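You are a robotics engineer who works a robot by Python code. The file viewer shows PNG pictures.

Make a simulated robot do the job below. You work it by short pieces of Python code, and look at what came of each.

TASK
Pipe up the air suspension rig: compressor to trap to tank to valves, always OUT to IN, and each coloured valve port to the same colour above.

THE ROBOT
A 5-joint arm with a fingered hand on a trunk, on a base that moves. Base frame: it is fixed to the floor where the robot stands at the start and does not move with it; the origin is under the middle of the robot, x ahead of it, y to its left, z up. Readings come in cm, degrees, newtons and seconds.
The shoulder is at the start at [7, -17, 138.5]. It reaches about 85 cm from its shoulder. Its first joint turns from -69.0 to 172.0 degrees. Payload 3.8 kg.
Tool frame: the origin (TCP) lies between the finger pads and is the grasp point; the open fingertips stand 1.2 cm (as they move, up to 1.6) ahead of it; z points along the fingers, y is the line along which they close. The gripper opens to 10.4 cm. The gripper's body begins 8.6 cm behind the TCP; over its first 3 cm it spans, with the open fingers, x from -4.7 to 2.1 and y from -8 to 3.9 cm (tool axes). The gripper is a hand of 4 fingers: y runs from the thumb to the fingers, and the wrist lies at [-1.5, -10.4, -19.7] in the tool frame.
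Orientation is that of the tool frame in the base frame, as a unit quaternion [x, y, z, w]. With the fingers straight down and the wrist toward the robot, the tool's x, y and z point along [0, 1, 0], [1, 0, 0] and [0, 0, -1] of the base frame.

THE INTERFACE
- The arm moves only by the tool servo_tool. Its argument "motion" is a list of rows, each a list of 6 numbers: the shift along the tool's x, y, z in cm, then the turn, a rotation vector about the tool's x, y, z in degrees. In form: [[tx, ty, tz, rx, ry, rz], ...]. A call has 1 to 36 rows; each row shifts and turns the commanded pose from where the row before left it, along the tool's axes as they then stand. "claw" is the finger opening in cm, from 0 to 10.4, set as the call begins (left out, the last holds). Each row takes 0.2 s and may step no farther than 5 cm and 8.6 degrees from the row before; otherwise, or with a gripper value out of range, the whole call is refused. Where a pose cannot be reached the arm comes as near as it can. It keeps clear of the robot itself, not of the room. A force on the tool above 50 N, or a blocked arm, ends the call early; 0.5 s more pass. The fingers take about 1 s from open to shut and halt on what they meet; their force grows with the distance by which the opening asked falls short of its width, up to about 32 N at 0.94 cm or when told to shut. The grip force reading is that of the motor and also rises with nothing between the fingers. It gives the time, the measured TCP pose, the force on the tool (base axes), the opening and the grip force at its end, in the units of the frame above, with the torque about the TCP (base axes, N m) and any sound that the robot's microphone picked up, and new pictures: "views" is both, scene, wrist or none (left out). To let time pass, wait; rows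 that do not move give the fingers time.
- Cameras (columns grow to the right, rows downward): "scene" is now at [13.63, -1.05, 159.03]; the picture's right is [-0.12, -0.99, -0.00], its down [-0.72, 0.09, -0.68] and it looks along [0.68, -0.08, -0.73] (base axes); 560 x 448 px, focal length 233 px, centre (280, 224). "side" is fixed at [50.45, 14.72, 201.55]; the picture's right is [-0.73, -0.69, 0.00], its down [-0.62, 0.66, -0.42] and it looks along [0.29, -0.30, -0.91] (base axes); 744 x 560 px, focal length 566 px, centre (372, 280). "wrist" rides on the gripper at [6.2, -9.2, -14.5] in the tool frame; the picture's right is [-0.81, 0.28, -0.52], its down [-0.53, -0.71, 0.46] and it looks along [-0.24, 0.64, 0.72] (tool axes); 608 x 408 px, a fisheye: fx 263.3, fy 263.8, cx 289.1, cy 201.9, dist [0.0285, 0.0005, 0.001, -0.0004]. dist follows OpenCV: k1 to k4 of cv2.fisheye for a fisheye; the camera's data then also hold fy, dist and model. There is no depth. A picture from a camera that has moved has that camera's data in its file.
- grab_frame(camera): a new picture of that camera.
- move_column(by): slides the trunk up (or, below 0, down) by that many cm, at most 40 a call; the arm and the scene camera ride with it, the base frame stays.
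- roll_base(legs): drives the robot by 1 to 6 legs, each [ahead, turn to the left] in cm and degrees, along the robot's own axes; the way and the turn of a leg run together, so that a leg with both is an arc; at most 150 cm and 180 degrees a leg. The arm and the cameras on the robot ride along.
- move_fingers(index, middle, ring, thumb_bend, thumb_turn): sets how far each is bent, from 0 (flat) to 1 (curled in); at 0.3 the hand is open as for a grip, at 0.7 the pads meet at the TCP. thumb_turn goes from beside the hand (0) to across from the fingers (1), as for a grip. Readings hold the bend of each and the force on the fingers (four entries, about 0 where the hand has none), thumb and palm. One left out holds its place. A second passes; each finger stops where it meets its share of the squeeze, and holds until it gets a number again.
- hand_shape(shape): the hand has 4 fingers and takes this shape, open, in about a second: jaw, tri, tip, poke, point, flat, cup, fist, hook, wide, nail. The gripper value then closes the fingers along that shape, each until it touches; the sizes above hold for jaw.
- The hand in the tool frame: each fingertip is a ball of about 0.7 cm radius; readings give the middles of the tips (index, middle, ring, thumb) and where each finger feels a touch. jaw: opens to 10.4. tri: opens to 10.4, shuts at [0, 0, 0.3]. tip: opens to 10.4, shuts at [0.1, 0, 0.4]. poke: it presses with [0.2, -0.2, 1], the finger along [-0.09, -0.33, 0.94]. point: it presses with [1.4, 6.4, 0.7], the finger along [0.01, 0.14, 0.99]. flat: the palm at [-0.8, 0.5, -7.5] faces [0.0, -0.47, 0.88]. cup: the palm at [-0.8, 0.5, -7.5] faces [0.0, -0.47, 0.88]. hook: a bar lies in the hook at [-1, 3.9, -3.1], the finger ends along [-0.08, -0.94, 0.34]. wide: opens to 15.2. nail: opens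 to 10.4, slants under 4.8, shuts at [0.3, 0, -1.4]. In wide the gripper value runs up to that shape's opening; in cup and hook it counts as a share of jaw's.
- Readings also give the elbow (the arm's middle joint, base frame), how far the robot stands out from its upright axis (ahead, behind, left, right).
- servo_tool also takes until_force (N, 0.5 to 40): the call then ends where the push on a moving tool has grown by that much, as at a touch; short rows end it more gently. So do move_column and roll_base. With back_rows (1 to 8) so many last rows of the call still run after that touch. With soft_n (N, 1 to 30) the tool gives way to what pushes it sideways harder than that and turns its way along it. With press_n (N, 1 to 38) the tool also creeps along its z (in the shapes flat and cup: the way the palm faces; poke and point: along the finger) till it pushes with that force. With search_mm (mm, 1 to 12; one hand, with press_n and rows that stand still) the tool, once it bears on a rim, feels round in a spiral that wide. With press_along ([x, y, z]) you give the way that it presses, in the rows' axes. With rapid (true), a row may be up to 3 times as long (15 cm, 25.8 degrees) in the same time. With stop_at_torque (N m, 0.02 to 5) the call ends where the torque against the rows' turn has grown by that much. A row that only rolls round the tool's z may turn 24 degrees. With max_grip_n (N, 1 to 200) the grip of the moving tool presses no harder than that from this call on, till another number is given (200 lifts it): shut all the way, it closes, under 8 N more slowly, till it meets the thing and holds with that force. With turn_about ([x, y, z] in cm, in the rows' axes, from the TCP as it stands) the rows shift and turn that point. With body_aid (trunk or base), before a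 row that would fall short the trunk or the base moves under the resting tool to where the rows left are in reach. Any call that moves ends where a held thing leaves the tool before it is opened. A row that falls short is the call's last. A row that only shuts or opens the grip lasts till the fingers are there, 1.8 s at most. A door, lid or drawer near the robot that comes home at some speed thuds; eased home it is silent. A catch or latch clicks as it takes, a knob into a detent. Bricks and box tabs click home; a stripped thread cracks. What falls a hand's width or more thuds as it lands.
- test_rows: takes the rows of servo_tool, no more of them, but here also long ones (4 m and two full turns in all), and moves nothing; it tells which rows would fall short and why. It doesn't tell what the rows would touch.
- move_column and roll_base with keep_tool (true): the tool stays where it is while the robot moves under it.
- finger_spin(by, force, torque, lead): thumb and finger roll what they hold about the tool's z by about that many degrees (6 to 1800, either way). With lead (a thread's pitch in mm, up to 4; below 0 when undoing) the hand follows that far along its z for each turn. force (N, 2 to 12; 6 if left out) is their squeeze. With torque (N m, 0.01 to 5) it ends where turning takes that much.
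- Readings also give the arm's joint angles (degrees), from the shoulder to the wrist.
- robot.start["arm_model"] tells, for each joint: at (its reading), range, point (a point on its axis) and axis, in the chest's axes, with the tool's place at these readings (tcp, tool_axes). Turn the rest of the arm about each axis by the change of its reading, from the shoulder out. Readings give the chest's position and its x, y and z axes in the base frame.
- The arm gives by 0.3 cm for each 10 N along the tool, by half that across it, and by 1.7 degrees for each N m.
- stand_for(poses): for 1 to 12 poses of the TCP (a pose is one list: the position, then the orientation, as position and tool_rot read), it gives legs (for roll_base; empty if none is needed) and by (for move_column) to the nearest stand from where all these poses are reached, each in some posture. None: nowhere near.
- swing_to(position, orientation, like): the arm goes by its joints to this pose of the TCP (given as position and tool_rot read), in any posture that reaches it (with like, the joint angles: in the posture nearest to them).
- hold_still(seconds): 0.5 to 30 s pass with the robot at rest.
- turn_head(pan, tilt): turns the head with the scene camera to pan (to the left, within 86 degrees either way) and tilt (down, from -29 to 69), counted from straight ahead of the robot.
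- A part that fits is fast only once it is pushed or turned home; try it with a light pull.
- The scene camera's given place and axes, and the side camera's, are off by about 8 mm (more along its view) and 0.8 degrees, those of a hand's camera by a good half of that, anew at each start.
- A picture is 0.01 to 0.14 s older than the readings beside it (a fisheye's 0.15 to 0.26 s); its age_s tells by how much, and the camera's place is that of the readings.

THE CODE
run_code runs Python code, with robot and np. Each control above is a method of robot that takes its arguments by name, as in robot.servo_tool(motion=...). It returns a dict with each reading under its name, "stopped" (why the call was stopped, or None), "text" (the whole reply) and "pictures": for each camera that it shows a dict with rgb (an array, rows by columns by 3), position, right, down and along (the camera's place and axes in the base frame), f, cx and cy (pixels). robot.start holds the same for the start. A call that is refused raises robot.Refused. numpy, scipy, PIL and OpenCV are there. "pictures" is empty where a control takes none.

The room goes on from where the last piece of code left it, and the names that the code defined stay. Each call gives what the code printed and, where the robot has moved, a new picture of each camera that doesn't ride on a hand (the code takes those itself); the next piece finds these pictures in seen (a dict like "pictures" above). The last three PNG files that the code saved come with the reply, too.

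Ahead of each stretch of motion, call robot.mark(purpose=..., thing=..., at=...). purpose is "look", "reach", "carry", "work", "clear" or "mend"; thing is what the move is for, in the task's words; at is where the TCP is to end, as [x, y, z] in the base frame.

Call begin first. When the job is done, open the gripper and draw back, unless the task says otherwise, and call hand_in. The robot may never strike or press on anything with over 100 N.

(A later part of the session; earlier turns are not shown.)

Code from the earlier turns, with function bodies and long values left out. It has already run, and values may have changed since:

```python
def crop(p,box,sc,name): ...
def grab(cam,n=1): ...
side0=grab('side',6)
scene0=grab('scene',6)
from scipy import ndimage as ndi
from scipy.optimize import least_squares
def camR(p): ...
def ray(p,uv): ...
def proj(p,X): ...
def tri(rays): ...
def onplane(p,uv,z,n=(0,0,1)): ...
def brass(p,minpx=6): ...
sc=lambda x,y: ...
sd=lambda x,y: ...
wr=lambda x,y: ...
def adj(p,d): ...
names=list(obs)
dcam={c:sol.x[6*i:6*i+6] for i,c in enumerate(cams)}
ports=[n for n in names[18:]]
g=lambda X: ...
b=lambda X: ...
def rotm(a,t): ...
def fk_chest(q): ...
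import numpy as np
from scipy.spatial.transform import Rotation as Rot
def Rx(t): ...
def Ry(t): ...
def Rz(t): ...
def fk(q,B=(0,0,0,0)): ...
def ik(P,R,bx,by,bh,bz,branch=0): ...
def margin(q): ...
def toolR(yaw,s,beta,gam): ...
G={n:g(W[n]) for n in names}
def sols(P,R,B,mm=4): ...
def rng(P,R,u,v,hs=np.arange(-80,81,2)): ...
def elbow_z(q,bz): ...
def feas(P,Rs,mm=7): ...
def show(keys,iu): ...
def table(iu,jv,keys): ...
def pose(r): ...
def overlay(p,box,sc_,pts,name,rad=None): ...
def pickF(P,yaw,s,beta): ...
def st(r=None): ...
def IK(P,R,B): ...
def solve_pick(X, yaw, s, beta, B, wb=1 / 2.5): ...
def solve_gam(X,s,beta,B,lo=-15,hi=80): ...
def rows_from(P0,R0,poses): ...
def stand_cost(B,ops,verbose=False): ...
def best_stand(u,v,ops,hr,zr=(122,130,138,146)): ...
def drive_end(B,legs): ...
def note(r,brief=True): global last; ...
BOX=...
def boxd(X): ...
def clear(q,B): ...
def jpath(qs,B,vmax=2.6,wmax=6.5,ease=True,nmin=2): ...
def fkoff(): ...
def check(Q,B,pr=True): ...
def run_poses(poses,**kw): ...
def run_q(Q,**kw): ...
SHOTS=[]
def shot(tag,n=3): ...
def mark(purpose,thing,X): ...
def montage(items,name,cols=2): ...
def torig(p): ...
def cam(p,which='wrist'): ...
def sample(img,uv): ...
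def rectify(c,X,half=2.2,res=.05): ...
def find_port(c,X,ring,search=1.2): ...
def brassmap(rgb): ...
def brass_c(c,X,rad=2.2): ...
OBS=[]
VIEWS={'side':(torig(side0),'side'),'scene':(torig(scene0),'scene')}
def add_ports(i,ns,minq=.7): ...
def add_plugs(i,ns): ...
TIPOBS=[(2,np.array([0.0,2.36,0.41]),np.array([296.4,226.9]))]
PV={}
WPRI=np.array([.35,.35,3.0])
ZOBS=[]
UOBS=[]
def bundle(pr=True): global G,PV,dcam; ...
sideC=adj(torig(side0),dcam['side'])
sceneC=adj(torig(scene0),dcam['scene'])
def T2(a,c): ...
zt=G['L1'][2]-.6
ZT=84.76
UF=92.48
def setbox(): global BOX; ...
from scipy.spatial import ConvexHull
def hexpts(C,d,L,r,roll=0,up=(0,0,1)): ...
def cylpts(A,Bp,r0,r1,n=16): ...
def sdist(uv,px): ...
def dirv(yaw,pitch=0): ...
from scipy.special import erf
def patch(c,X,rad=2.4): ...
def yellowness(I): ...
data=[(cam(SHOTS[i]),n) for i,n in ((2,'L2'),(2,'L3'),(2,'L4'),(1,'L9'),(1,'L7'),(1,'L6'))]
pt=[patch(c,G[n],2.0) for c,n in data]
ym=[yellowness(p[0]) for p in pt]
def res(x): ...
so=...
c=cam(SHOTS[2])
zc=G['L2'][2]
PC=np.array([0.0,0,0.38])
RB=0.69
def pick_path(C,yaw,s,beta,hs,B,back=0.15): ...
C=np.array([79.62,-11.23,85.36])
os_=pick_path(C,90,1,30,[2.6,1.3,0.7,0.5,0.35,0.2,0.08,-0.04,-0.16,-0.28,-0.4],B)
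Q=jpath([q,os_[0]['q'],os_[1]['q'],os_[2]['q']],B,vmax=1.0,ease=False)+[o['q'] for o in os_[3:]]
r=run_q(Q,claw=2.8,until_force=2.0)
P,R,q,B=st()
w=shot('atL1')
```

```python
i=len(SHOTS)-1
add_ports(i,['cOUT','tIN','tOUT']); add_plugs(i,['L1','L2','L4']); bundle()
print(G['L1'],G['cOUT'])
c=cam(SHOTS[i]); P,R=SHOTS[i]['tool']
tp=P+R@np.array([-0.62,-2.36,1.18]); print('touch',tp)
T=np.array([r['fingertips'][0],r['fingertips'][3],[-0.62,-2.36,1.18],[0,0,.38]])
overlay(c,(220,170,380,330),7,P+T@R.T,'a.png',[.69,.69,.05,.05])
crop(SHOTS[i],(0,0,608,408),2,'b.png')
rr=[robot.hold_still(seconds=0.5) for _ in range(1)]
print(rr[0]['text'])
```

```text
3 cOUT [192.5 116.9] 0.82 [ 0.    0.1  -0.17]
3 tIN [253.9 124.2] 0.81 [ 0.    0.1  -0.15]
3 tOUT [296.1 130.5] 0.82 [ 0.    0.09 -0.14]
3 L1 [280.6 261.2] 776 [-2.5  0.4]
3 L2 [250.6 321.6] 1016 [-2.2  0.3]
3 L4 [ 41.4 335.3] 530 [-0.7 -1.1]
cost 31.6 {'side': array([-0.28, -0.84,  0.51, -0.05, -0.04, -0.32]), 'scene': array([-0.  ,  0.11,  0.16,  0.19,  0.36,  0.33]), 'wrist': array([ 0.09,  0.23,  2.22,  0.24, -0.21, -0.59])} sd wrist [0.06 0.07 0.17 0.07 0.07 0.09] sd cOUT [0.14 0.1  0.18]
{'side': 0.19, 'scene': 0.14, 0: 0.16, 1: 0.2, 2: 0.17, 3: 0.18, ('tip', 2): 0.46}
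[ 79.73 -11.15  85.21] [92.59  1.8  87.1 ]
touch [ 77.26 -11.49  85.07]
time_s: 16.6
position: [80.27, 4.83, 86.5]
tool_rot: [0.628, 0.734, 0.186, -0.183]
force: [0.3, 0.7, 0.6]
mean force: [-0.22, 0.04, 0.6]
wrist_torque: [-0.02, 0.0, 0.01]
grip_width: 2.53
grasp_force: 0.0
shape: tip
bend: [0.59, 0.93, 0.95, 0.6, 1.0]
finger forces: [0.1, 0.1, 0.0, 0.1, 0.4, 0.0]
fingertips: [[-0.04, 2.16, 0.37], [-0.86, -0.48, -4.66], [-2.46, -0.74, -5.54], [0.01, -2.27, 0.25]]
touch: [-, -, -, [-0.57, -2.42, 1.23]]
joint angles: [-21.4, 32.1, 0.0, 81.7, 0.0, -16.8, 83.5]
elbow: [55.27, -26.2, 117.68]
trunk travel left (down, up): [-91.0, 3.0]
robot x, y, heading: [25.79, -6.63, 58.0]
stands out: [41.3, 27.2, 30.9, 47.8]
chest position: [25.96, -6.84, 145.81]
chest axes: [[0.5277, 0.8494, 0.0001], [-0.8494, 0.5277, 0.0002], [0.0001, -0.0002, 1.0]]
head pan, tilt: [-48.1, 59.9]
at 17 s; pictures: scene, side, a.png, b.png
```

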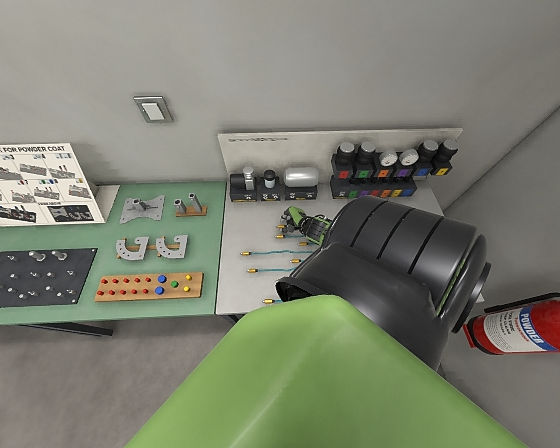

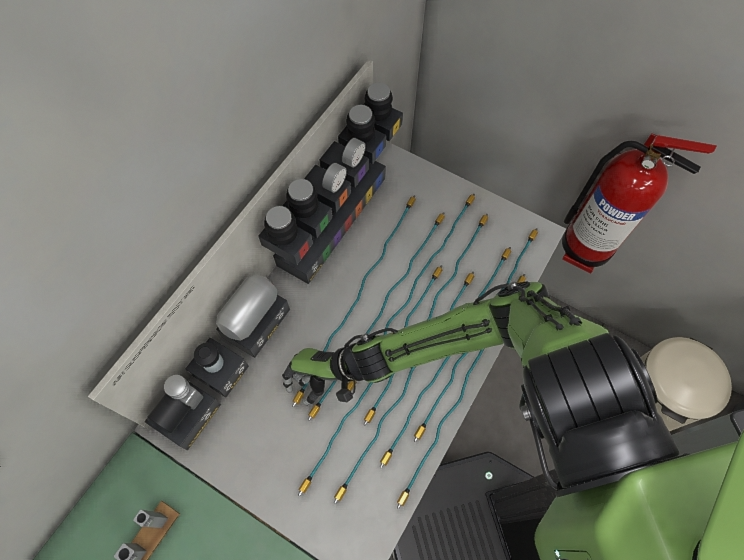

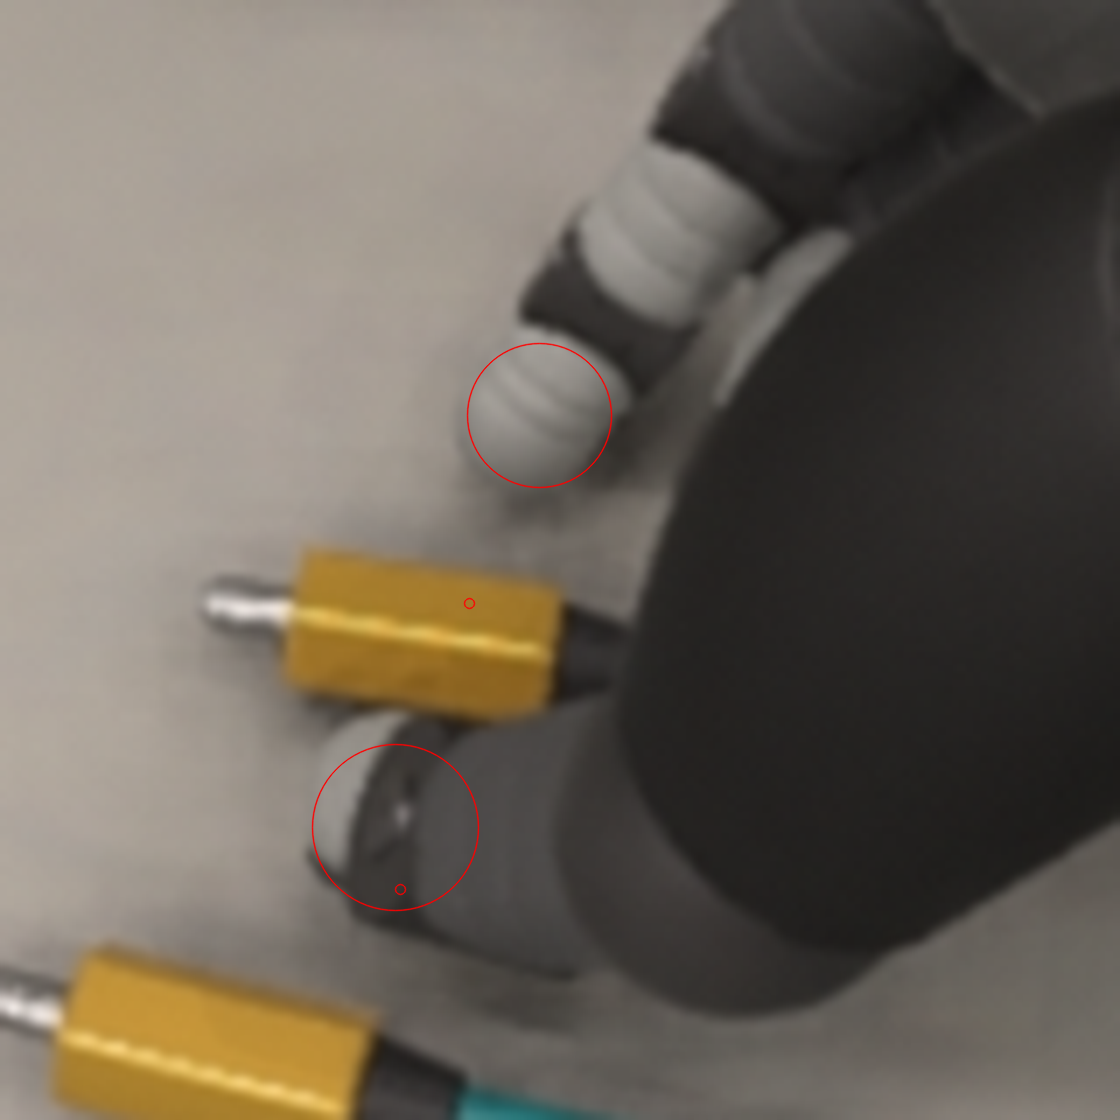

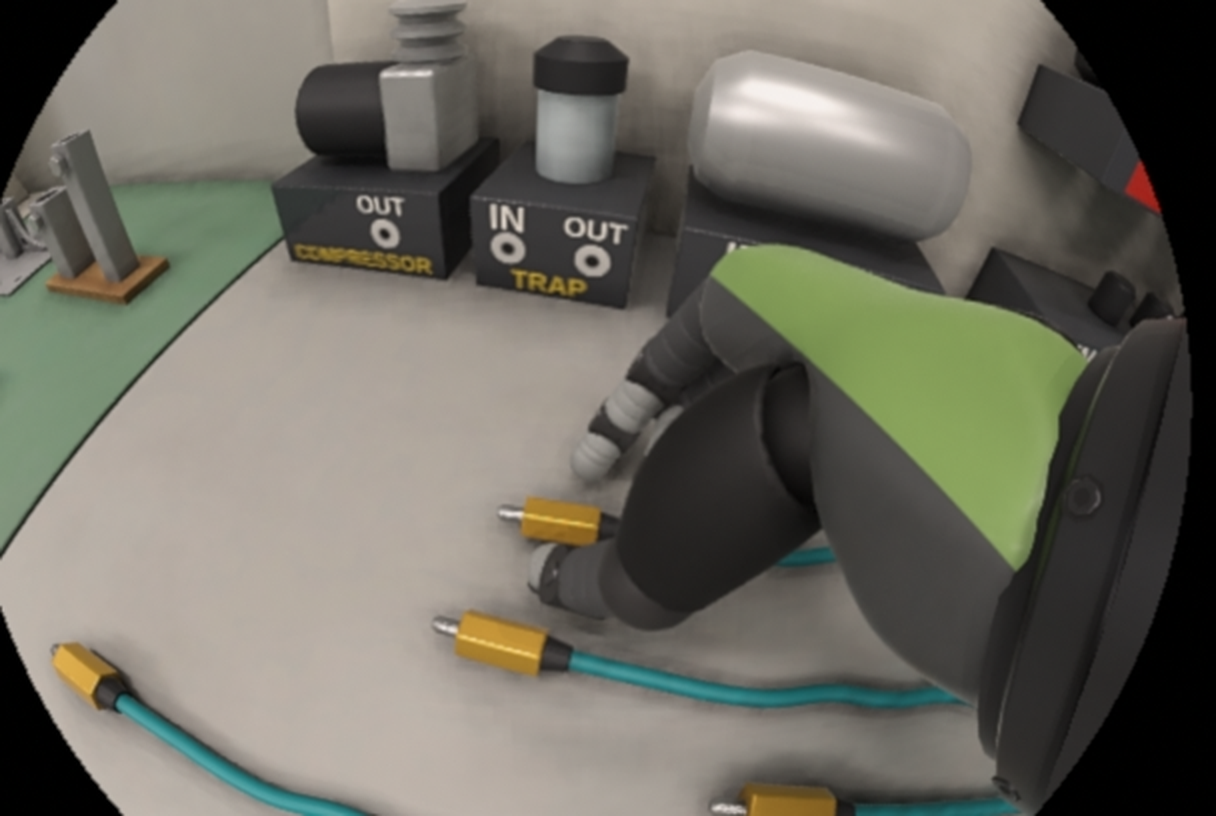

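```python
INTR=np.zeros(5)
def intr(p,k):
    p=dict(p); p['f']=p['f']*(1+k[0]); p['fy']=p['fy']*(1+k[0]); p['cx']=p['cx']+k[1]; p['cy']=p['cy']+k[2]; p['dist']=np.array(p['dist'])+[k[3],k[4],0,0]; return p
def cam(p,which='wrist'):
    c=adj(torig(p),dcam[which]); return intr(c,INTR) if which=='wrist' else c
IPRI=np.array([.02,2,2,.01,1e-4])
def bundle(pr=True,commit=True):
    global dcam,G,PV,INTR
    ns=[n for n in names if any(o[1]==n for o in OBS)]; idx={n:i for i,n in enumerate(ns)}
    vs_=[v for v in VIEWS if VIEWS[v][1]=='wrist' and any(o[0]==v for o in OBS)]
    cn=['side','scene','wrist']
    byv={}
    for v,n,uv,sg in OBS: byv.setdefault(v,[]).append((idx[n],uv,sg))
    byv={v:(np.array([a[0] for a in l]),np.array([a[1] for a in l]),np.array([a[2] for a in l])) for v,l in byv.items()}
    Lp=[idx[n] for n in ns if n[0] in 'LR']; lo=[idx[n] for n in ports[:12]]; up=[idx[n] for n in ports[12:]]
    def res(x,split=False):
        k=x[-5:]*IPRI; d={c:x[6*i:6*i+6] for i,c in enumerate(cn)}; X=x[18:18+3*len(ns)].reshape(-1,3); pv=x[18+3*len(ns):-5].reshape(-1,3); r=[x[-5:]]; rv={}
        for v,(ii,uv,sg) in byv.items():
            p,c=VIEWS[v]; cc=adj(p,d[c])
            if v in vs_: cc=intr(cc,k); cc['position']=cc['position']+pv[vs_.index(v)]
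            e=np.atleast_2d(proj(cc,X[ii]))-uv; rv[v]=e; r.append((e/sg[:,None]).ravel())
        for v,t,uv in TIPOBS:
            P,R=SHOTS[v]['tool']; e=proj(intr(adj(VIEWS[v][0],d['wrist']),k),P+R@t)-uv; rv['tip',v]=e; r.append(e/1.5)
        for c in cn:
            r+=[d[c][:3]/(WPRI if c=='wrist' else np.array([.5,.5,2.5])),d[c][3:]/(.35 if c=='wrist' else .5)]
        r.append(pv.ravel()/PVS)
        for I in (Lp,lo,up): r.append((X[I,2]-X[I,2].mean())/.02)
        I=lo+up; A=np.c_[np.ones(len(I)),X[I,1]]; r.append((X[I,0]-A@np.linalg.lstsq(A,X[I,0],rcond=None)[0])/.03)
        for z,sg in ZOBS: r.append([(X[Lp,2].mean()-z)/sg])
        for n,u,sg in UOBS: r.append([(X[idx[n],0]-u)/sg])
        return rv if split else np.concatenate(r)
    x0=np.r_[np.concatenate([dcam[c] for c in cn]),np.concatenate([G[n] for n in ns]),np.concatenate([PV.get(v,np.zeros(3)) for v in vs_]),INTR/IPRI]
    so=least_squares(res,x0,loss='soft_l1',f_scale=3,max_nfev=25)
    d={c:so.x[6*i:6*i+6] for i,c in enumerate(cn)}; Gn=dict(zip(ns,so.x[18:18+3*len(ns)].reshape(-1,3))); pv=dict(zip(vs_,so.x[18+3*len(ns):-5].reshape(-1,3)))
    if commit: dcam=d; G.update(Gn); PV=pv; INTR=so.x[-5:]*IPRI
    C=np.linalg.inv(so.jac.T@so.jac); sdv=np.sqrt(np.diag(C))
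    if pr:
        print('cost',round(so.cost,1),{k:v.round(2) for k,v in d.items()},'intr',(so.x[-5:]*IPRI*[100,1,1,100,100]),'sd wrist',sdv[12:18],'sd cOUT',sdv[18+3*idx['cOUT']:][:3])
        print({v:round(float(np.sqrt((e**2).mean())),2) for v,e in res(so.x,True).items()},'L1',Gn['L1'],'cOUT',Gn['cOUT'],'uY',Gn['uY']); print('pv',pv)
PVS=0.05
bundle(commit=False)
ZOBS=[(85.65,.04)]
bundle(commit=False)
PVS=0.2
bundle(commit=False)
for s_ in SHOTS:
    P,R=s_['tool']; c=torig(s_); print(R.T@(c['position']-P),R.T@c['along'],s_['age_s'])
```

```text
cost 30.1 {'side': array([-0.27, -0.75,  0.42,  0.02, -0.02, -0.26]), 'scene': array([-0.05,  0.08,  0.08,  0.19,  0.42,  0.37]), 'wrist': array([ 0.13,  0.16,  2.15,  0.41, -0.14, -0.57])} intr [-0.04  0.23 -1.18  0.12 -0.  ] sd wrist [0.08 0.09 0.34 0.19 0.19 0.11] sd cOUT [0.21 0.14 0.27]
{'side': 0.18, 'scene': 0.14, 0: 0.16, 1: 0.18, 2: 0.17, 3: 0.15, ('tip', 2): 1.02} L1 [ 79.72 -11.2   85.27] cOUT [92.59  1.76 87.14] uY [ 92.75 -71.44  99.53]
pv {0: array([0.  , 0.  , 0.04]), 1: array([-0.  ,  0.03, -0.02]), 2: array([-0.01,  0.03, -0.06]), 3: array([ 0.01, -0.06,  0.04])}
cost 31.0 {'side': array([-0.15, -0.78,  0.32, -0.  ,  0.06, -0.13]), 'scene': array([-0.1 ,  0.02, -0.12,  0.19,  0.51,  0.48]), 'wrist': array([ 0.14,  0.1 ,  1.72,  0.4 , -0.05, -0.45])} intr [ 0.23  0.13 -1.35  0.03 -0.  ] sd wrist [0.09 0.08 0.1  0.19 0.17 0.07] sd cOUT [0.12 0.09 0.07]
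{'side': 0.18, 'scene': 0.14, 0: 0.16, 1: 0.17, 2: 0.16, 3: 0.16, ('tip', 2): 1.51} L1 [ 79.47 -11.27  85.64] cOUT [92.35  1.61 87.5 ] uY [ 92.32 -71.4   99.85]
pv {0: array([ 0.  , -0.01,  0.04]), 1: array([ 0.01,  0.04, -0.02]), 2: array([-0.02,  0.04, -0.06]), 3: array([ 0.  , -0.06,  0.05])}
cost 25.0 {'side': array([-0.21, -0.48,  0.41,  0.08,  0.12, -0.23]), 'scene': array([-0.17,  0.02, -0.12,  0.12,  0.55,  0.39]), 'wrist': array([ 0.05,  0.12,  1.68,  0.27, -0.05, -0.57])} intr [ 0.14  0.38 -1.42  0.04 -0.  ] sd wrist [0.1  0.1  0.19 0.2  0.19 0.14] sd cOUT [0.21 0.17 0.08]
{'side': 0.17, 'scene': 0.14, 0: 0.15, 1: 0.16, 2: 0.11, 3: 0.14, ('tip', 2): 0.28} L1 [ 79.28 -11.23  85.65] cOUT [92.11  1.67 87.45] uY [ 92.24 -71.31  99.83]
pv {0: array([ 0.03, -0.07,  0.18]), 1: array([ 0.05,  0.16, -0.13]), 2: array([-0.07,  0.03, -0.1 ]), 3: array([-0.08, -0.09,  0.05])}
[  6.51  -9.18 -14.62] [-0.24  0.65  0.72] 0.222
[  6.23  -9.21 -14.69] [-0.25  0.64  0.73] 0.212
[  6.25  -9.29 -14.63] [-0.24  0.64  0.73] 0.215
[  6.27  -9.17 -14.41] [-0.25  0.64  0.73] 0.218
at 17 s; pictures: none, as the robot has not moved
```

```python
PVS=0.08; bundle(pr=False); ZT=85.05; UF=float(np.mean([G[n][0] for n in ports])); setbox(); print(G['L1'],G['cOUT'],UF)
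r=note(robot.servo_tool(motion=[[0,0,0,0,0,0]],claw=0,max_grip_n=16)); print(r['text'])
w=shot('gripL1'); crop(w,(220,190,360,330),8,'b.png')
```

```text
[ 79.42 -11.26  85.64] [92.28  1.62 87.49] 92.28801202734505
t=18.1 stop=None P=[ 79.54 -11.7   86.57] q=[-21.5  32.2  82.  -16.8  83.7] B=[ 23.92 -12.06  46.34 145.82] F=[0.4 0.2 4.7] w=0.53 gf=16.2 {'mean force': [-0.2, -0.09, 1.7], 'touch': [[-0.1, 0.29, 0.67], None, None, [0.05, -0.47, 0.36]], "joints allow a turn about the tool's z of": [20.0, 0.0]}
time_s: 18.1
position: [80.25, 4.82, 86.57]
tool_rot: [0.627, 0.734, 0.186, -0.183]
force: [0.3, 0.3, 4.7]
mean force: [-0.2, -0.09, 1.7]
wrist_torque: [0.04, -0.02, 0.0]
grip_width: 0.53
grasp_force: 16.2
shape: tip
bend: [0.71, 0.97, 0.99, 0.67, 1.0]
finger forces: [13.1, 0.1, 0.0, 0.0, 12.6, 0.1]
fingertips: [[0.22, 0.56, 0.33], [-0.89, -0.44, -5.27], [-2.43, -0.7, -6.16], [0.05, -0.77, 0.21]]
touch: [[-0.1, 0.29, 0.67], -, -, [0.05, -0.47, 0.36]]
joint angles: [-21.5, 32.2, 0.0, 82.0, 0.0, -16.8, 83.7]
elbow: [55.32, -26.02, 118.14]
joints allow a turn about the tool's z of: [20.0, 0.0]
trunk travel left (down, up): [-91.0, 3.0]
robot x, y, heading: [25.79, -6.63, 58.0]
stands out: [40.4, 27.2, 30.9, 47.7]
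chest position: [25.88, -6.91, 145.82]
chest axes: [[0.5277, 0.8494, 0.0004], [-0.8494, 0.5277, -0.0002], [-0.0004, -0.0003, 1.0]]
head pan, tilt: [-48.1, 59.9]
at 18 s; pictures: scene, side, b.png
```

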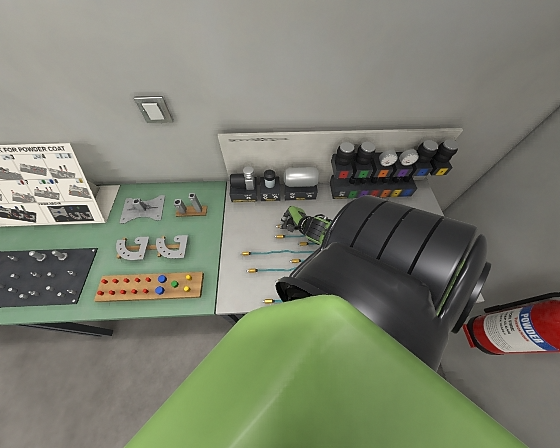

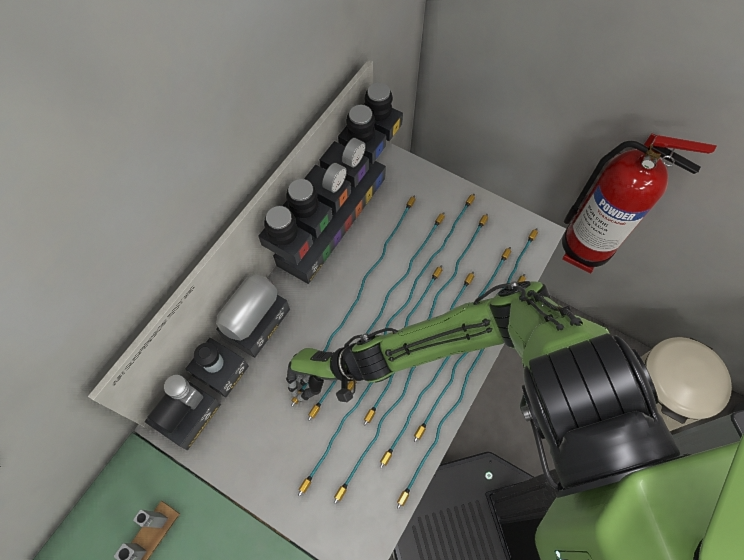

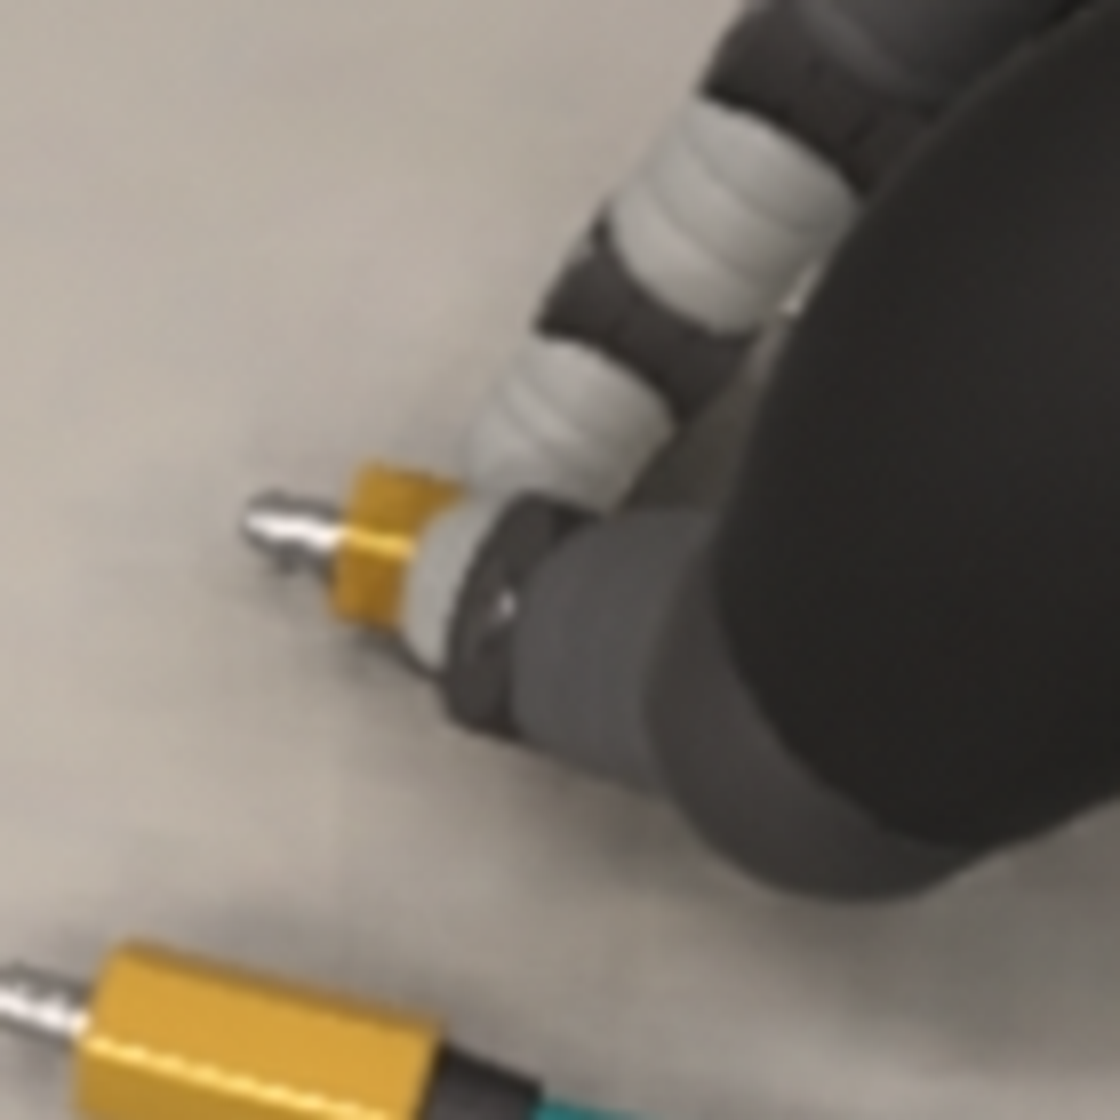

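```python
def lift_poses(dzs):
    P,R,q,B=st(); out=[]
    for dz in dzs:
        X=P+R@PC+[0,0,dz]
        def mk(x):
            Rn=Rot.from_rotvec(np.radians(x)).as_matrix()@R; return X-Rn@PC,Rn
        so=least_squares(lambda x:np.r_[x,IK(*mk(x),B)[1]*30],np.zeros(3)); out.append(mk(so.x))
    return out
mark('carry','first hose to compressor OUT',G['cOUT']-[4,0,0])
r=run_poses(lift_poses([0.3,0.8,1.4,2.0,2.4]),max_grip_n=16); print(r['text'])
w=shot('liftL1'); crop(w,(220,190,360,330),8,'b.png'); crop(w,(0,0,608,408),2,'a.png')
```

```text
t=19.6 stop=None P=[ 79.58 -11.7   88.88] q=[-23.9  35.   87.9 -20.9  86.8] B=[ 24.04 -12.    46.34 145.8 ] F=[-0.1 -0.7 -0.5] w=0.39 gf=7.1 {'touch': [[-0.1, 0.23, 0.67], None, None, [-0.16, -0.52, 0.65]], "joints allow a turn about the tool's z of": [10.0, -10.0]}
   err [ 0.04  0.   -0.09] [-0.09  0.06 -0.1 ]
time_s: 19.6
position: [80.29, 4.83, 88.88]
tool_rot: [0.628, 0.734, 0.185, -0.183]
force: [0.0, -0.7, -0.5]
wrist_torque: [-0.02, -0.02, -0.02]
grip_width: 0.39
grasp_force: 7.1
shape: tip
bend: [0.71, 1.0, 1.0, 0.68, 1.0]
finger forces: [3.0, 0.1, 0.0, 0.0, 3.0, 0.1]
fingertips: [[0.24, 0.42, 0.25], [-0.92, -0.26, -5.93], [-2.5, -0.42, -6.43], [0.08, -0.73, 0.18]]
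touch: [[-0.1, 0.23, 0.67], -, -, [-0.16, -0.52, 0.65]]
joint angles: [-23.9, 35.0, 0.0, 87.9, 0.0, -20.9, 86.8]
elbow: [55.97, -27.01, 119.23]
joints allow a turn about the tool's z of: [10.0, -10.0]
trunk travel left (down, up): [-91.0, 3.0]
robot x, y, heading: [25.79, -6.63, 58.0]
stands out: [40.4, 27.2, 30.9, 47.8]
chest position: [25.99, -6.83, 145.8]
chest axes: [[0.5277, 0.8494, 0.0], [-0.8494, 0.5277, 0.0003], [0.0002, -0.0001, 1.0]]
head pan, tilt: [-48.1, 59.9]
at 20 s; pictures: scene, side, b.png, a.png
```

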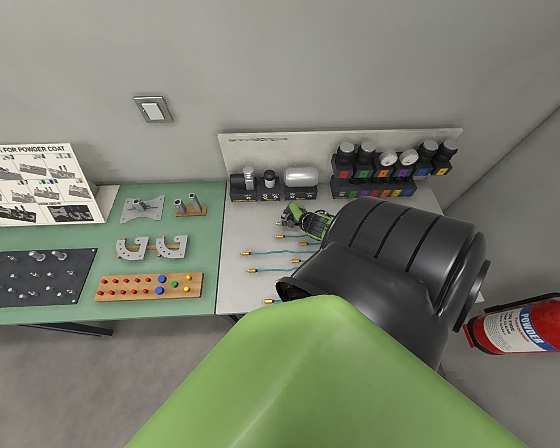

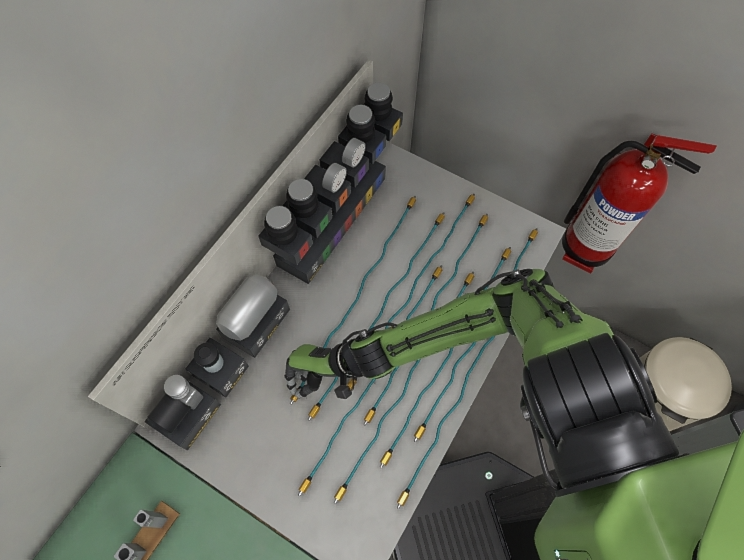

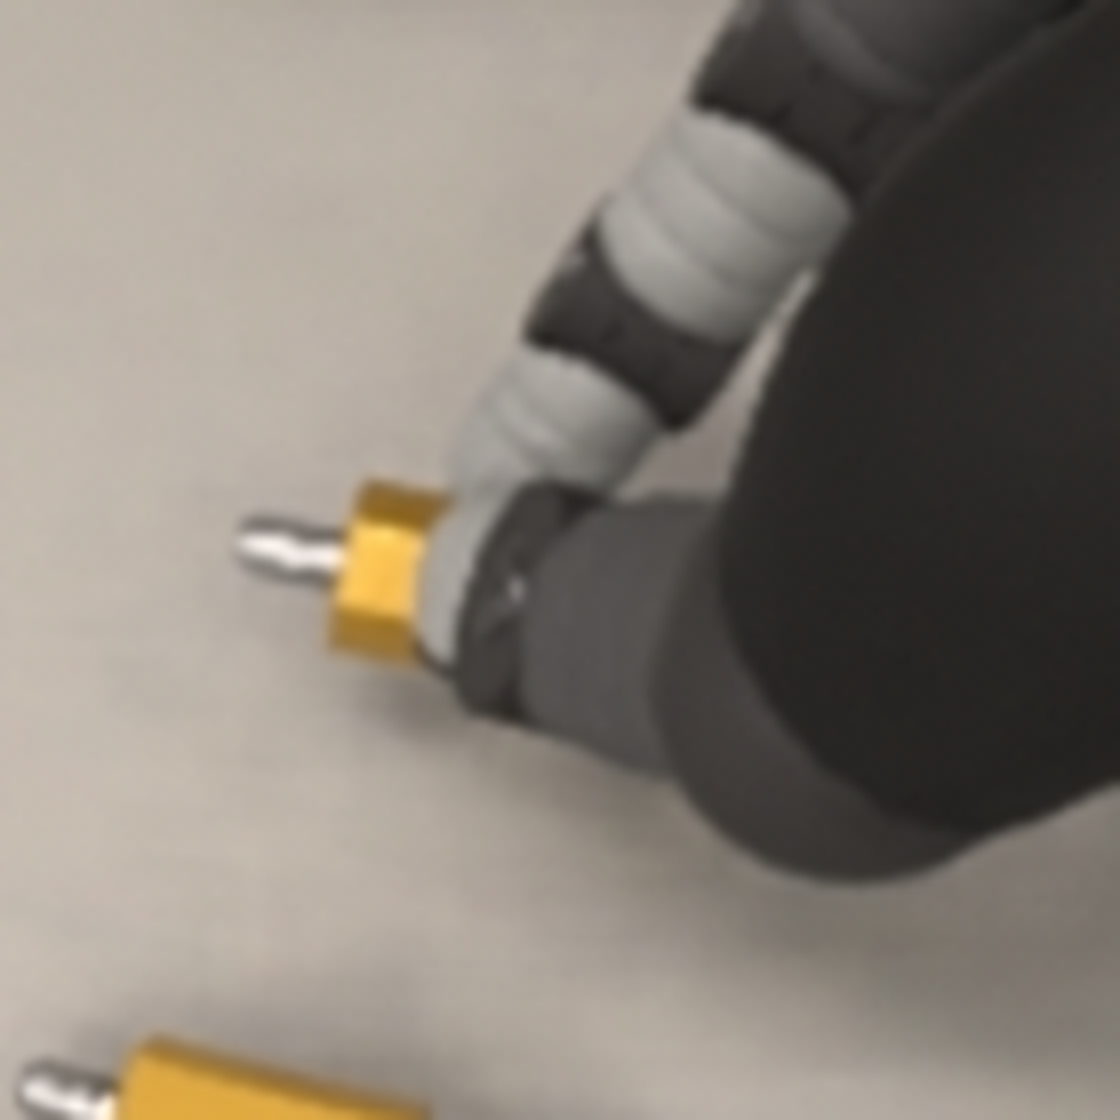

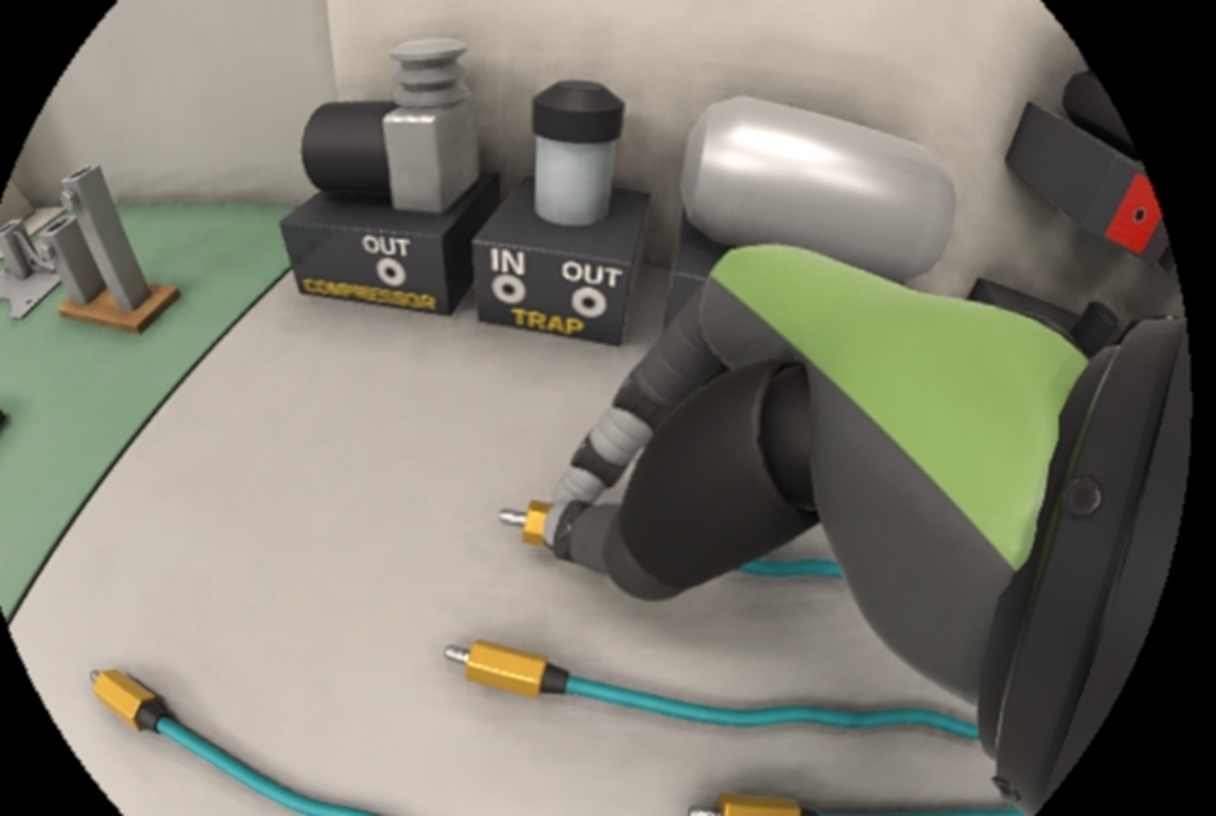

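```python
def solve_pick(X,yaw,s,beta,B,wb=1/2.0,gam=3.5,wg=1/0.7):
    def mk(x):
        R=toolR(yaw+x[0],s,beta+x[2],gam+x[1]); return X-R@PC,R
    def f(x):
        q,r,ok=IK(*mk(x),B); return [x[0]/3,x[1]*wg,x[2]*wb,r*30]
    so=least_squares(f,[0,0,0.]); P,R=mk(so.x); q,r,ok=IK(P,R,B)
    return dict(P=P,R=R,q=q,r=r,ok=ok,x=so.x,cost=2*so.cost)
P,R,q,B=st()
for dh,z in ((0,145.8),(5,145.8),(10,145.8),(15,145.8),(0,138),(5,138),(0,132)):
    B2=B+[0,0,dh,0]; B2[3]=z; print(B2)
    for n,pn in (('L1','cOUT'),('L2','tOUT'),('L3','kOUT')):
        for be in (15,30):
            o=solve_pick(G[n]+[0,0,.4],90,1,be,B2); print('   ',n,be,o['ok'],o['x'].round(1),o['q'].round(0),[(float(a),c.round(0).tolist()) for a,c in solve_gam(G[pn]-[1.5,0,0],1,be,B2)])
def camtool():
    A=[];Rs=[]
    for s_ in SHOTS:
        P,R=s_['tool']; c=cam(s_); A.append(R.T@(c['position']-P)); Rs.append(R.T@camR(c))
    c=cam(SHOTS[-1]); c['position']=np.mean(A,0); M=Rot.from_matrix(Rs).mean().as_matrix(); c['right'],c['down'],c['along']=M.T; return c
CT=camtool(); print(CT['position'])
for nm,uv,x in (('index',(284.4,247.5),0.1),('thumb',(282.5,262),0.),('front',(262.75,261),None),('tip',(249.3,257.6),None)):
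    o,d=ray(CT,uv); print(nm,[(o+d*t).round(2) for t in (15.5,16,16.5,17,17.5)])
```

```text
[ 24.04 -12.    46.34 145.8 ]
    L1 15 True [-8.1 -1.1 -2.1] [-15.  29.  89. -46.  74.] [(28.1, [30.0, 17.0, 44.0, -71.0, 136.0])]
    L1 30 True [-11.2  -1.    0.4] [-21.  31.  84. -25.  90.] [(39.8, [18.0, 18.0, 59.0, -60.0, 152.0])]
    L2 15 True [-2.9 -0.3 -0.7] [-21.  27.  94. -44.  71.] [(18.1, [20.0, 25.0, 54.0, -78.0, 134.0])]
    L2 30 True [-6.3 -0.6 -0.1] [-25.  29.  90. -25.  86.] [(28.4, [9.0, 25.0, 67.0, -67.0, 151.0])]
    L3 15 True [0.3 0.  0. ] [-36.  37.  97. -32.  82.] [(5.8, [10.0, 33.0, 57.0, -79.0, 132.0])]
    L3 30 True [ 0.8  0.1 -0. ] [-39.  39.  88.  -9.  92.] [(14.7, [-1.0, 35.0, 68.0, -68.0, 150.0])]
[ 24.04 -12.    51.34 145.8 ]
    L1 15 True [-7.3 -1.2 -0.6] [-22.  34.  89. -42.  84.] [(23.5, [28.0, 21.0, 45.0, -75.0, 139.0])]
    L1 30 True [-6.4 -0.7  0.8] [-26.  36.  83. -19.  96.] [(35.5, [15.0, 22.0, 61.0, -64.0, 156.0])]
    L2 15 True [-1.1 -0.2 -0.1] [-27.  33.  95. -41.  80.] [(13.1, [17.0, 28.0, 54.0, -81.0, 137.0])]
    L2 30 True [-1.2 -0.1  0.1] [-31.  35.  89. -19.  92.] [(23.7, [5.0, 29.0, 67.0, -70.0, 155.0])]
    L3 15 True [ 6.4  1.3 -0.4] [-42.  42.  95. -26.  87.] [(0.6, [7.0, 36.0, 56.0, -81.0, 136.0])]
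    L3 30 True [9.1 0.9 0.1] [-43.  43.  84.  -0.  95.] [(9.9, [-5.0, 37.0, 68.0, -70.0, 155.0])]
[ 24.04 -12.    56.34 145.8 ]
    L1 15 True [-4.4 -1.   0.8] [-29.  39.  89. -37.  93.] [(18.6, [25.0, 25.0, 45.0, -78.0, 141.0])]
    L1 30 True [-0.2 -0.   0. ] [-32.  41.  81. -13. 101.] [(30.7, [12.0, 25.0, 62.0, -68.0, 159.0])]
    L2 15 True [ 2.1  0.4 -0.1] [-33.  38.  95. -37.  88.] [(7.8, [15.0, 31.0, 53.0, -83.0, 140.0])]
    L2 30 True [ 5.3  0.6 -0.6] [-36.  40.  87. -13.  96.] [(18.5, [2.0, 32.0, 67.0, -73.0, 158.0])]
    L3 15 True [12.4  3.4 -2.5] [-48.  47.  94. -22.  90.] [(-4.7, [4.0, 38.0, 54.0, -82.0, 139.0])]
    L3 30 True [17.8  1.4  1.8] [-46.  45.  78.  12.  96.] [(4.7, [-9.0, 40.0, 67.0, -73.0, 159.0])]
[ 24.04 -12.    61.34 145.8 ]
    L1 15 True [-0.2 -0.1  0.1] [-35.  44.  88. -32. 100.] [(13.4, [24.0, 28.0, 44.0, -80.0, 144.0])]
    L1 30 True [ 7.2  0.9 -1.4] [-37.  45.  78.  -6. 104.] [(25.1, [10.0, 29.0, 61.0, -72.0, 162.0])]
    L2 15 True [ 5.4  1.6 -1.7] [-38.  42.  94. -35.  94.] [(2.3, [13.0, 34.0, 51.0, -85.0, 143.0])]
    L2 30 True [13.2  1.5 -1.3] [-41.  44.  84.  -6.  99.] [(12.8, [-0.0, 35.0, 66.0, -77.0, 161.0])]
    L3 15 True [ -4.7   5.3 -11.6] [-48.  45. 100. -46. 104.] [(-10.1, [1.0, 40.0, 50.0, -84.0, 142.0])]
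    L3 30 True [25.   1.5  4.9] [-48.  45.  69.  25.  96.] [(-0.8, [-12.0, 41.0, 65.0, -76.0, 162.0])]
[ 24.04 -12.    46.34 138.  ]
    L1 15 True [-14.4  -2.4  -2. ] [-19.  35. 106. -63.  84.] [(25.4, [27.0, 19.0, 64.0, -90.0, 135.0])]
    L1 30 True [-10.8  -1.3   3.3] [-29.  42. 101. -33. 103.] [(36.4, [16.0, 20.0, 77.0, -79.0, 151.0])]
    L2 15 True [-8.1 -1.3 -1.1] [-25.  34. 112. -61.  81.] [(14.4, [18.0, 27.0, 72.0, -96.0, 133.0])]
    L2 30 True [-5.7 -0.7  1.4] [-33.  41. 107. -34.  98.] [(23.6, [8.0, 29.0, 83.0, -85.0, 149.0])]
    L3 15 True [ 0.9  0.6 -1.5] [-46.  54. 114. -42.  98.] [(0.3, [7.0, 38.0, 74.0, -96.0, 131.0])]
    L3 30 True [15.9  2.1 -2.4] [-51.  61. 102.  -8. 103.] [(7.6, [-4.0, 40.0, 84.0, -86.0, 149.0])]
[ 24.04 -12.    51.34 138.  ]
    L1 15 True [-10.   -2.5   5.7] [-32.  46. 106. -48. 103.] [(20.3, [25.0, 23.0, 64.0, -94.0, 138.0])]
    L1 30 True [-2.6 -0.4  1.5] [-37.  51.  99. -25. 110.] [(31.3, [14.0, 24.0, 78.0, -83.0, 154.0])]
    L2 15 True [-5.2 -1.2  1.6] [-34.  43. 112. -53.  95.] [(8.8, [16.0, 31.0, 71.0, -99.0, 136.0])]
    L2 30 True [ 2.2  0.4 -1.1] [-40.  50. 106. -28. 105.] [(17.9, [5.0, 33.0, 83.0, -89.0, 153.0])]
    L3 15 True [-2.5  2.1 -7.2] [-51.  57. 116. -51. 107.] [(-5.7, [4.0, 41.0, 72.0, -99.0, 135.0])]
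    L3 30 True [ -5.7   3.8 -18.4] [-52.  59. 115. -48. 114.] [(1.8, [-8.0, 43.0, 83.0, -89.0, 153.0])]
[ 24.04 -12.    46.34 132.  ]
    L1 15 True [-21.6  -4.   -0.4] [-20.  40. 117. -77.  94.] [(24.0, [28.0, 21.0, 74.0, -102.0, 134.0])]
    L1 30 True [-4.8 -1.1  5.5] [-37.  58. 110. -30. 118.] [(34.2, [18.0, 21.0, 86.0, -92.0, 150.0])]
    L2 15 True [-14.3  -2.6   0.2] [-26.  40. 123. -73.  92.] [(12.3, [20.0, 30.0, 81.0, -108.0, 131.0])]
    L2 30 True [-1.5 -0.4  2. ] [-41.  57. 117. -36. 113.] [(20.2, [9.0, 31.0, 92.0, -98.0, 147.0])]
    L3 15 True [-4.4  0.5 -5. ] [-55.  73. 127. -57. 122.] [(-3.3, [8.0, 41.0, 83.0, -108.0, 129.0])]
    L3 30 True [-12.6   1.6 -16.1] [-55.  71. 127. -59. 129.] [(2.4, [-3.0, 43.0, 93.0, -99.0, 146.0])]
[  5.75  -8.13 -13.34]
index [array([ 0.84, -0.25, -0.93]), array([ 0.68,  0.01, -0.53]), array([ 0.52,  0.26, -0.13]), array([0.36, 0.51, 0.27]), array([0.21, 0.77, 0.67])]
thumb [array([ 0.52, -0.98, -0.63]), array([ 0.35, -0.75, -0.21]), array([ 0.18, -0.52,  0.2 ]), array([ 0.02, -0.29,  0.61]), array([-0.15, -0.06,  1.02])]
front [array([ 1.49, -1.29, -0.1 ]), array([ 1.36, -1.07,  0.33]), array([ 1.22, -0.85,  0.75]), array([ 1.08, -0.63,  1.18]), array([ 0.94, -0.41,  1.61])]
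tip [array([ 2.24, -1.4 ,  0.17]), array([ 2.13, -1.19,  0.61]), array([ 2.02, -0.97,  1.05]), array([ 1.9 , -0.75,  1.48]), array([ 1.79, -0.54,  1.92])]
at 20 s; pictures: none, as the robot has not moved
```

```python
P,R,q,B=st()
X=P+R@PC
def pick_poses(X,yaw,s,beta,zs,B,**k): return [solve_pick(np.array([X[0],X[1],z]),yaw,s,beta,B,**k) for z in zs]
os_=pick_poses(X,79,1,30,[88.2,87.6,87.1,86.8,86.6,86.45],B); print([o['x'].round(1) for o in os_])
Q=jpath([q,os_[0]['q'],os_[1]['q']],B,vmax=1,wmax=4,ease=False)+[o['q'] for o in os_[2:]]; check(Q,B)
mark('mend','left plug of the first hose: grip it deeper',os_[-1]['P'])
r=run_q(Q,until_force=1.5); print(r['finger forces'],r['fingertips'])
w1=shot('downL1',2)
r=note(robot.servo_tool(motion=[[0,0,0,0,0,0]],claw=2.3)); print(r['finger forces'],r['fingertips'])
w=shot('openL1'); montage([(w1,(220,190,360,330),5),(w,(220,190,360,330),5)],'b.png')
```

```text
[array([-2.4, -0.3,  0.3]), array([-2.3, -0.2,  0.2]), array([-2.2, -0.2,  0.2]), array([-2.1, -0.2,  0.2]), array([-2.1, -0.2,  0.2]), array([-2. , -0.2,  0.1])]
rows 8 minclear (2.08, 2, 0) at 7 margin 42.3
 tcp [[79.7, -11.7, 89.0], [79.6, -11.7, 89.1], [79.6, -11.7, 88.8], [79.6, -11.7, 87.9], [79.6, -11.7, 87.4], [79.6, -11.7, 87.1], [79.6, -11.7, 86.9], [79.6, -11.7, 86.8]] [ 79.58 -11.7   86.78]
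t=21.9 stop=stopped in row 8: the force on the tool changed by as much as was asked; the commanded pose now lies on the row's line, as far along as the tool got P=[ 79.63 -11.62  86.93] q=[-21.   32.   86.3 -28.4  92.3] B=[ 24.04 -12.    46.34 145.8 ] F=[-0.2 -0.4 -0.5] w=0.38 gf=7.2 {'touch': [[-0.17, 0.29, 0.93], None, None, [-0.39, -0.67, 0.85]], "joints allow a turn about the tool's z of": [10.0, -10.0], 'stopped in row 8': "the force on the tool changed by as much as was asked; the commanded pose now lies on the row's line, as far along as the tool got"}
   err [0.04 0.07 0.15] [-0.14  0.12 -0.11]
[3.0, 0.0, 0.0, 0.1, 3.4, 0.0] [[0.24, 0.42, 0.25], [-0.92, -0.26, -5.93], [-2.5, -0.42, -6.43], [-0.03, -0.66, 0.21]]
t=23.1 stop=None P=[ 79.64 -11.63  86.93] q=[-21.   32.   86.3 -28.4  92.3] B=[ 24.04 -12.    46.34 145.8 ] F=[ 0.  -0.4 -0.2] w=2.61 gf=0.0 {'mean force': [-0.06, 0.15, 0.15], "joints allow a turn about the tool's z of": [10.0, -10.0]}
[0.0, 0.1, 0.0, 0.0, 0.1, 0.0] [[-0.03, 1.98, 0.37], [-0.78, -0.38, -4.85], [-2.5, -0.69, -5.52], [0.02, -1.98, 0.34]]
at 23 s; pictures: scene, side, b.png
```

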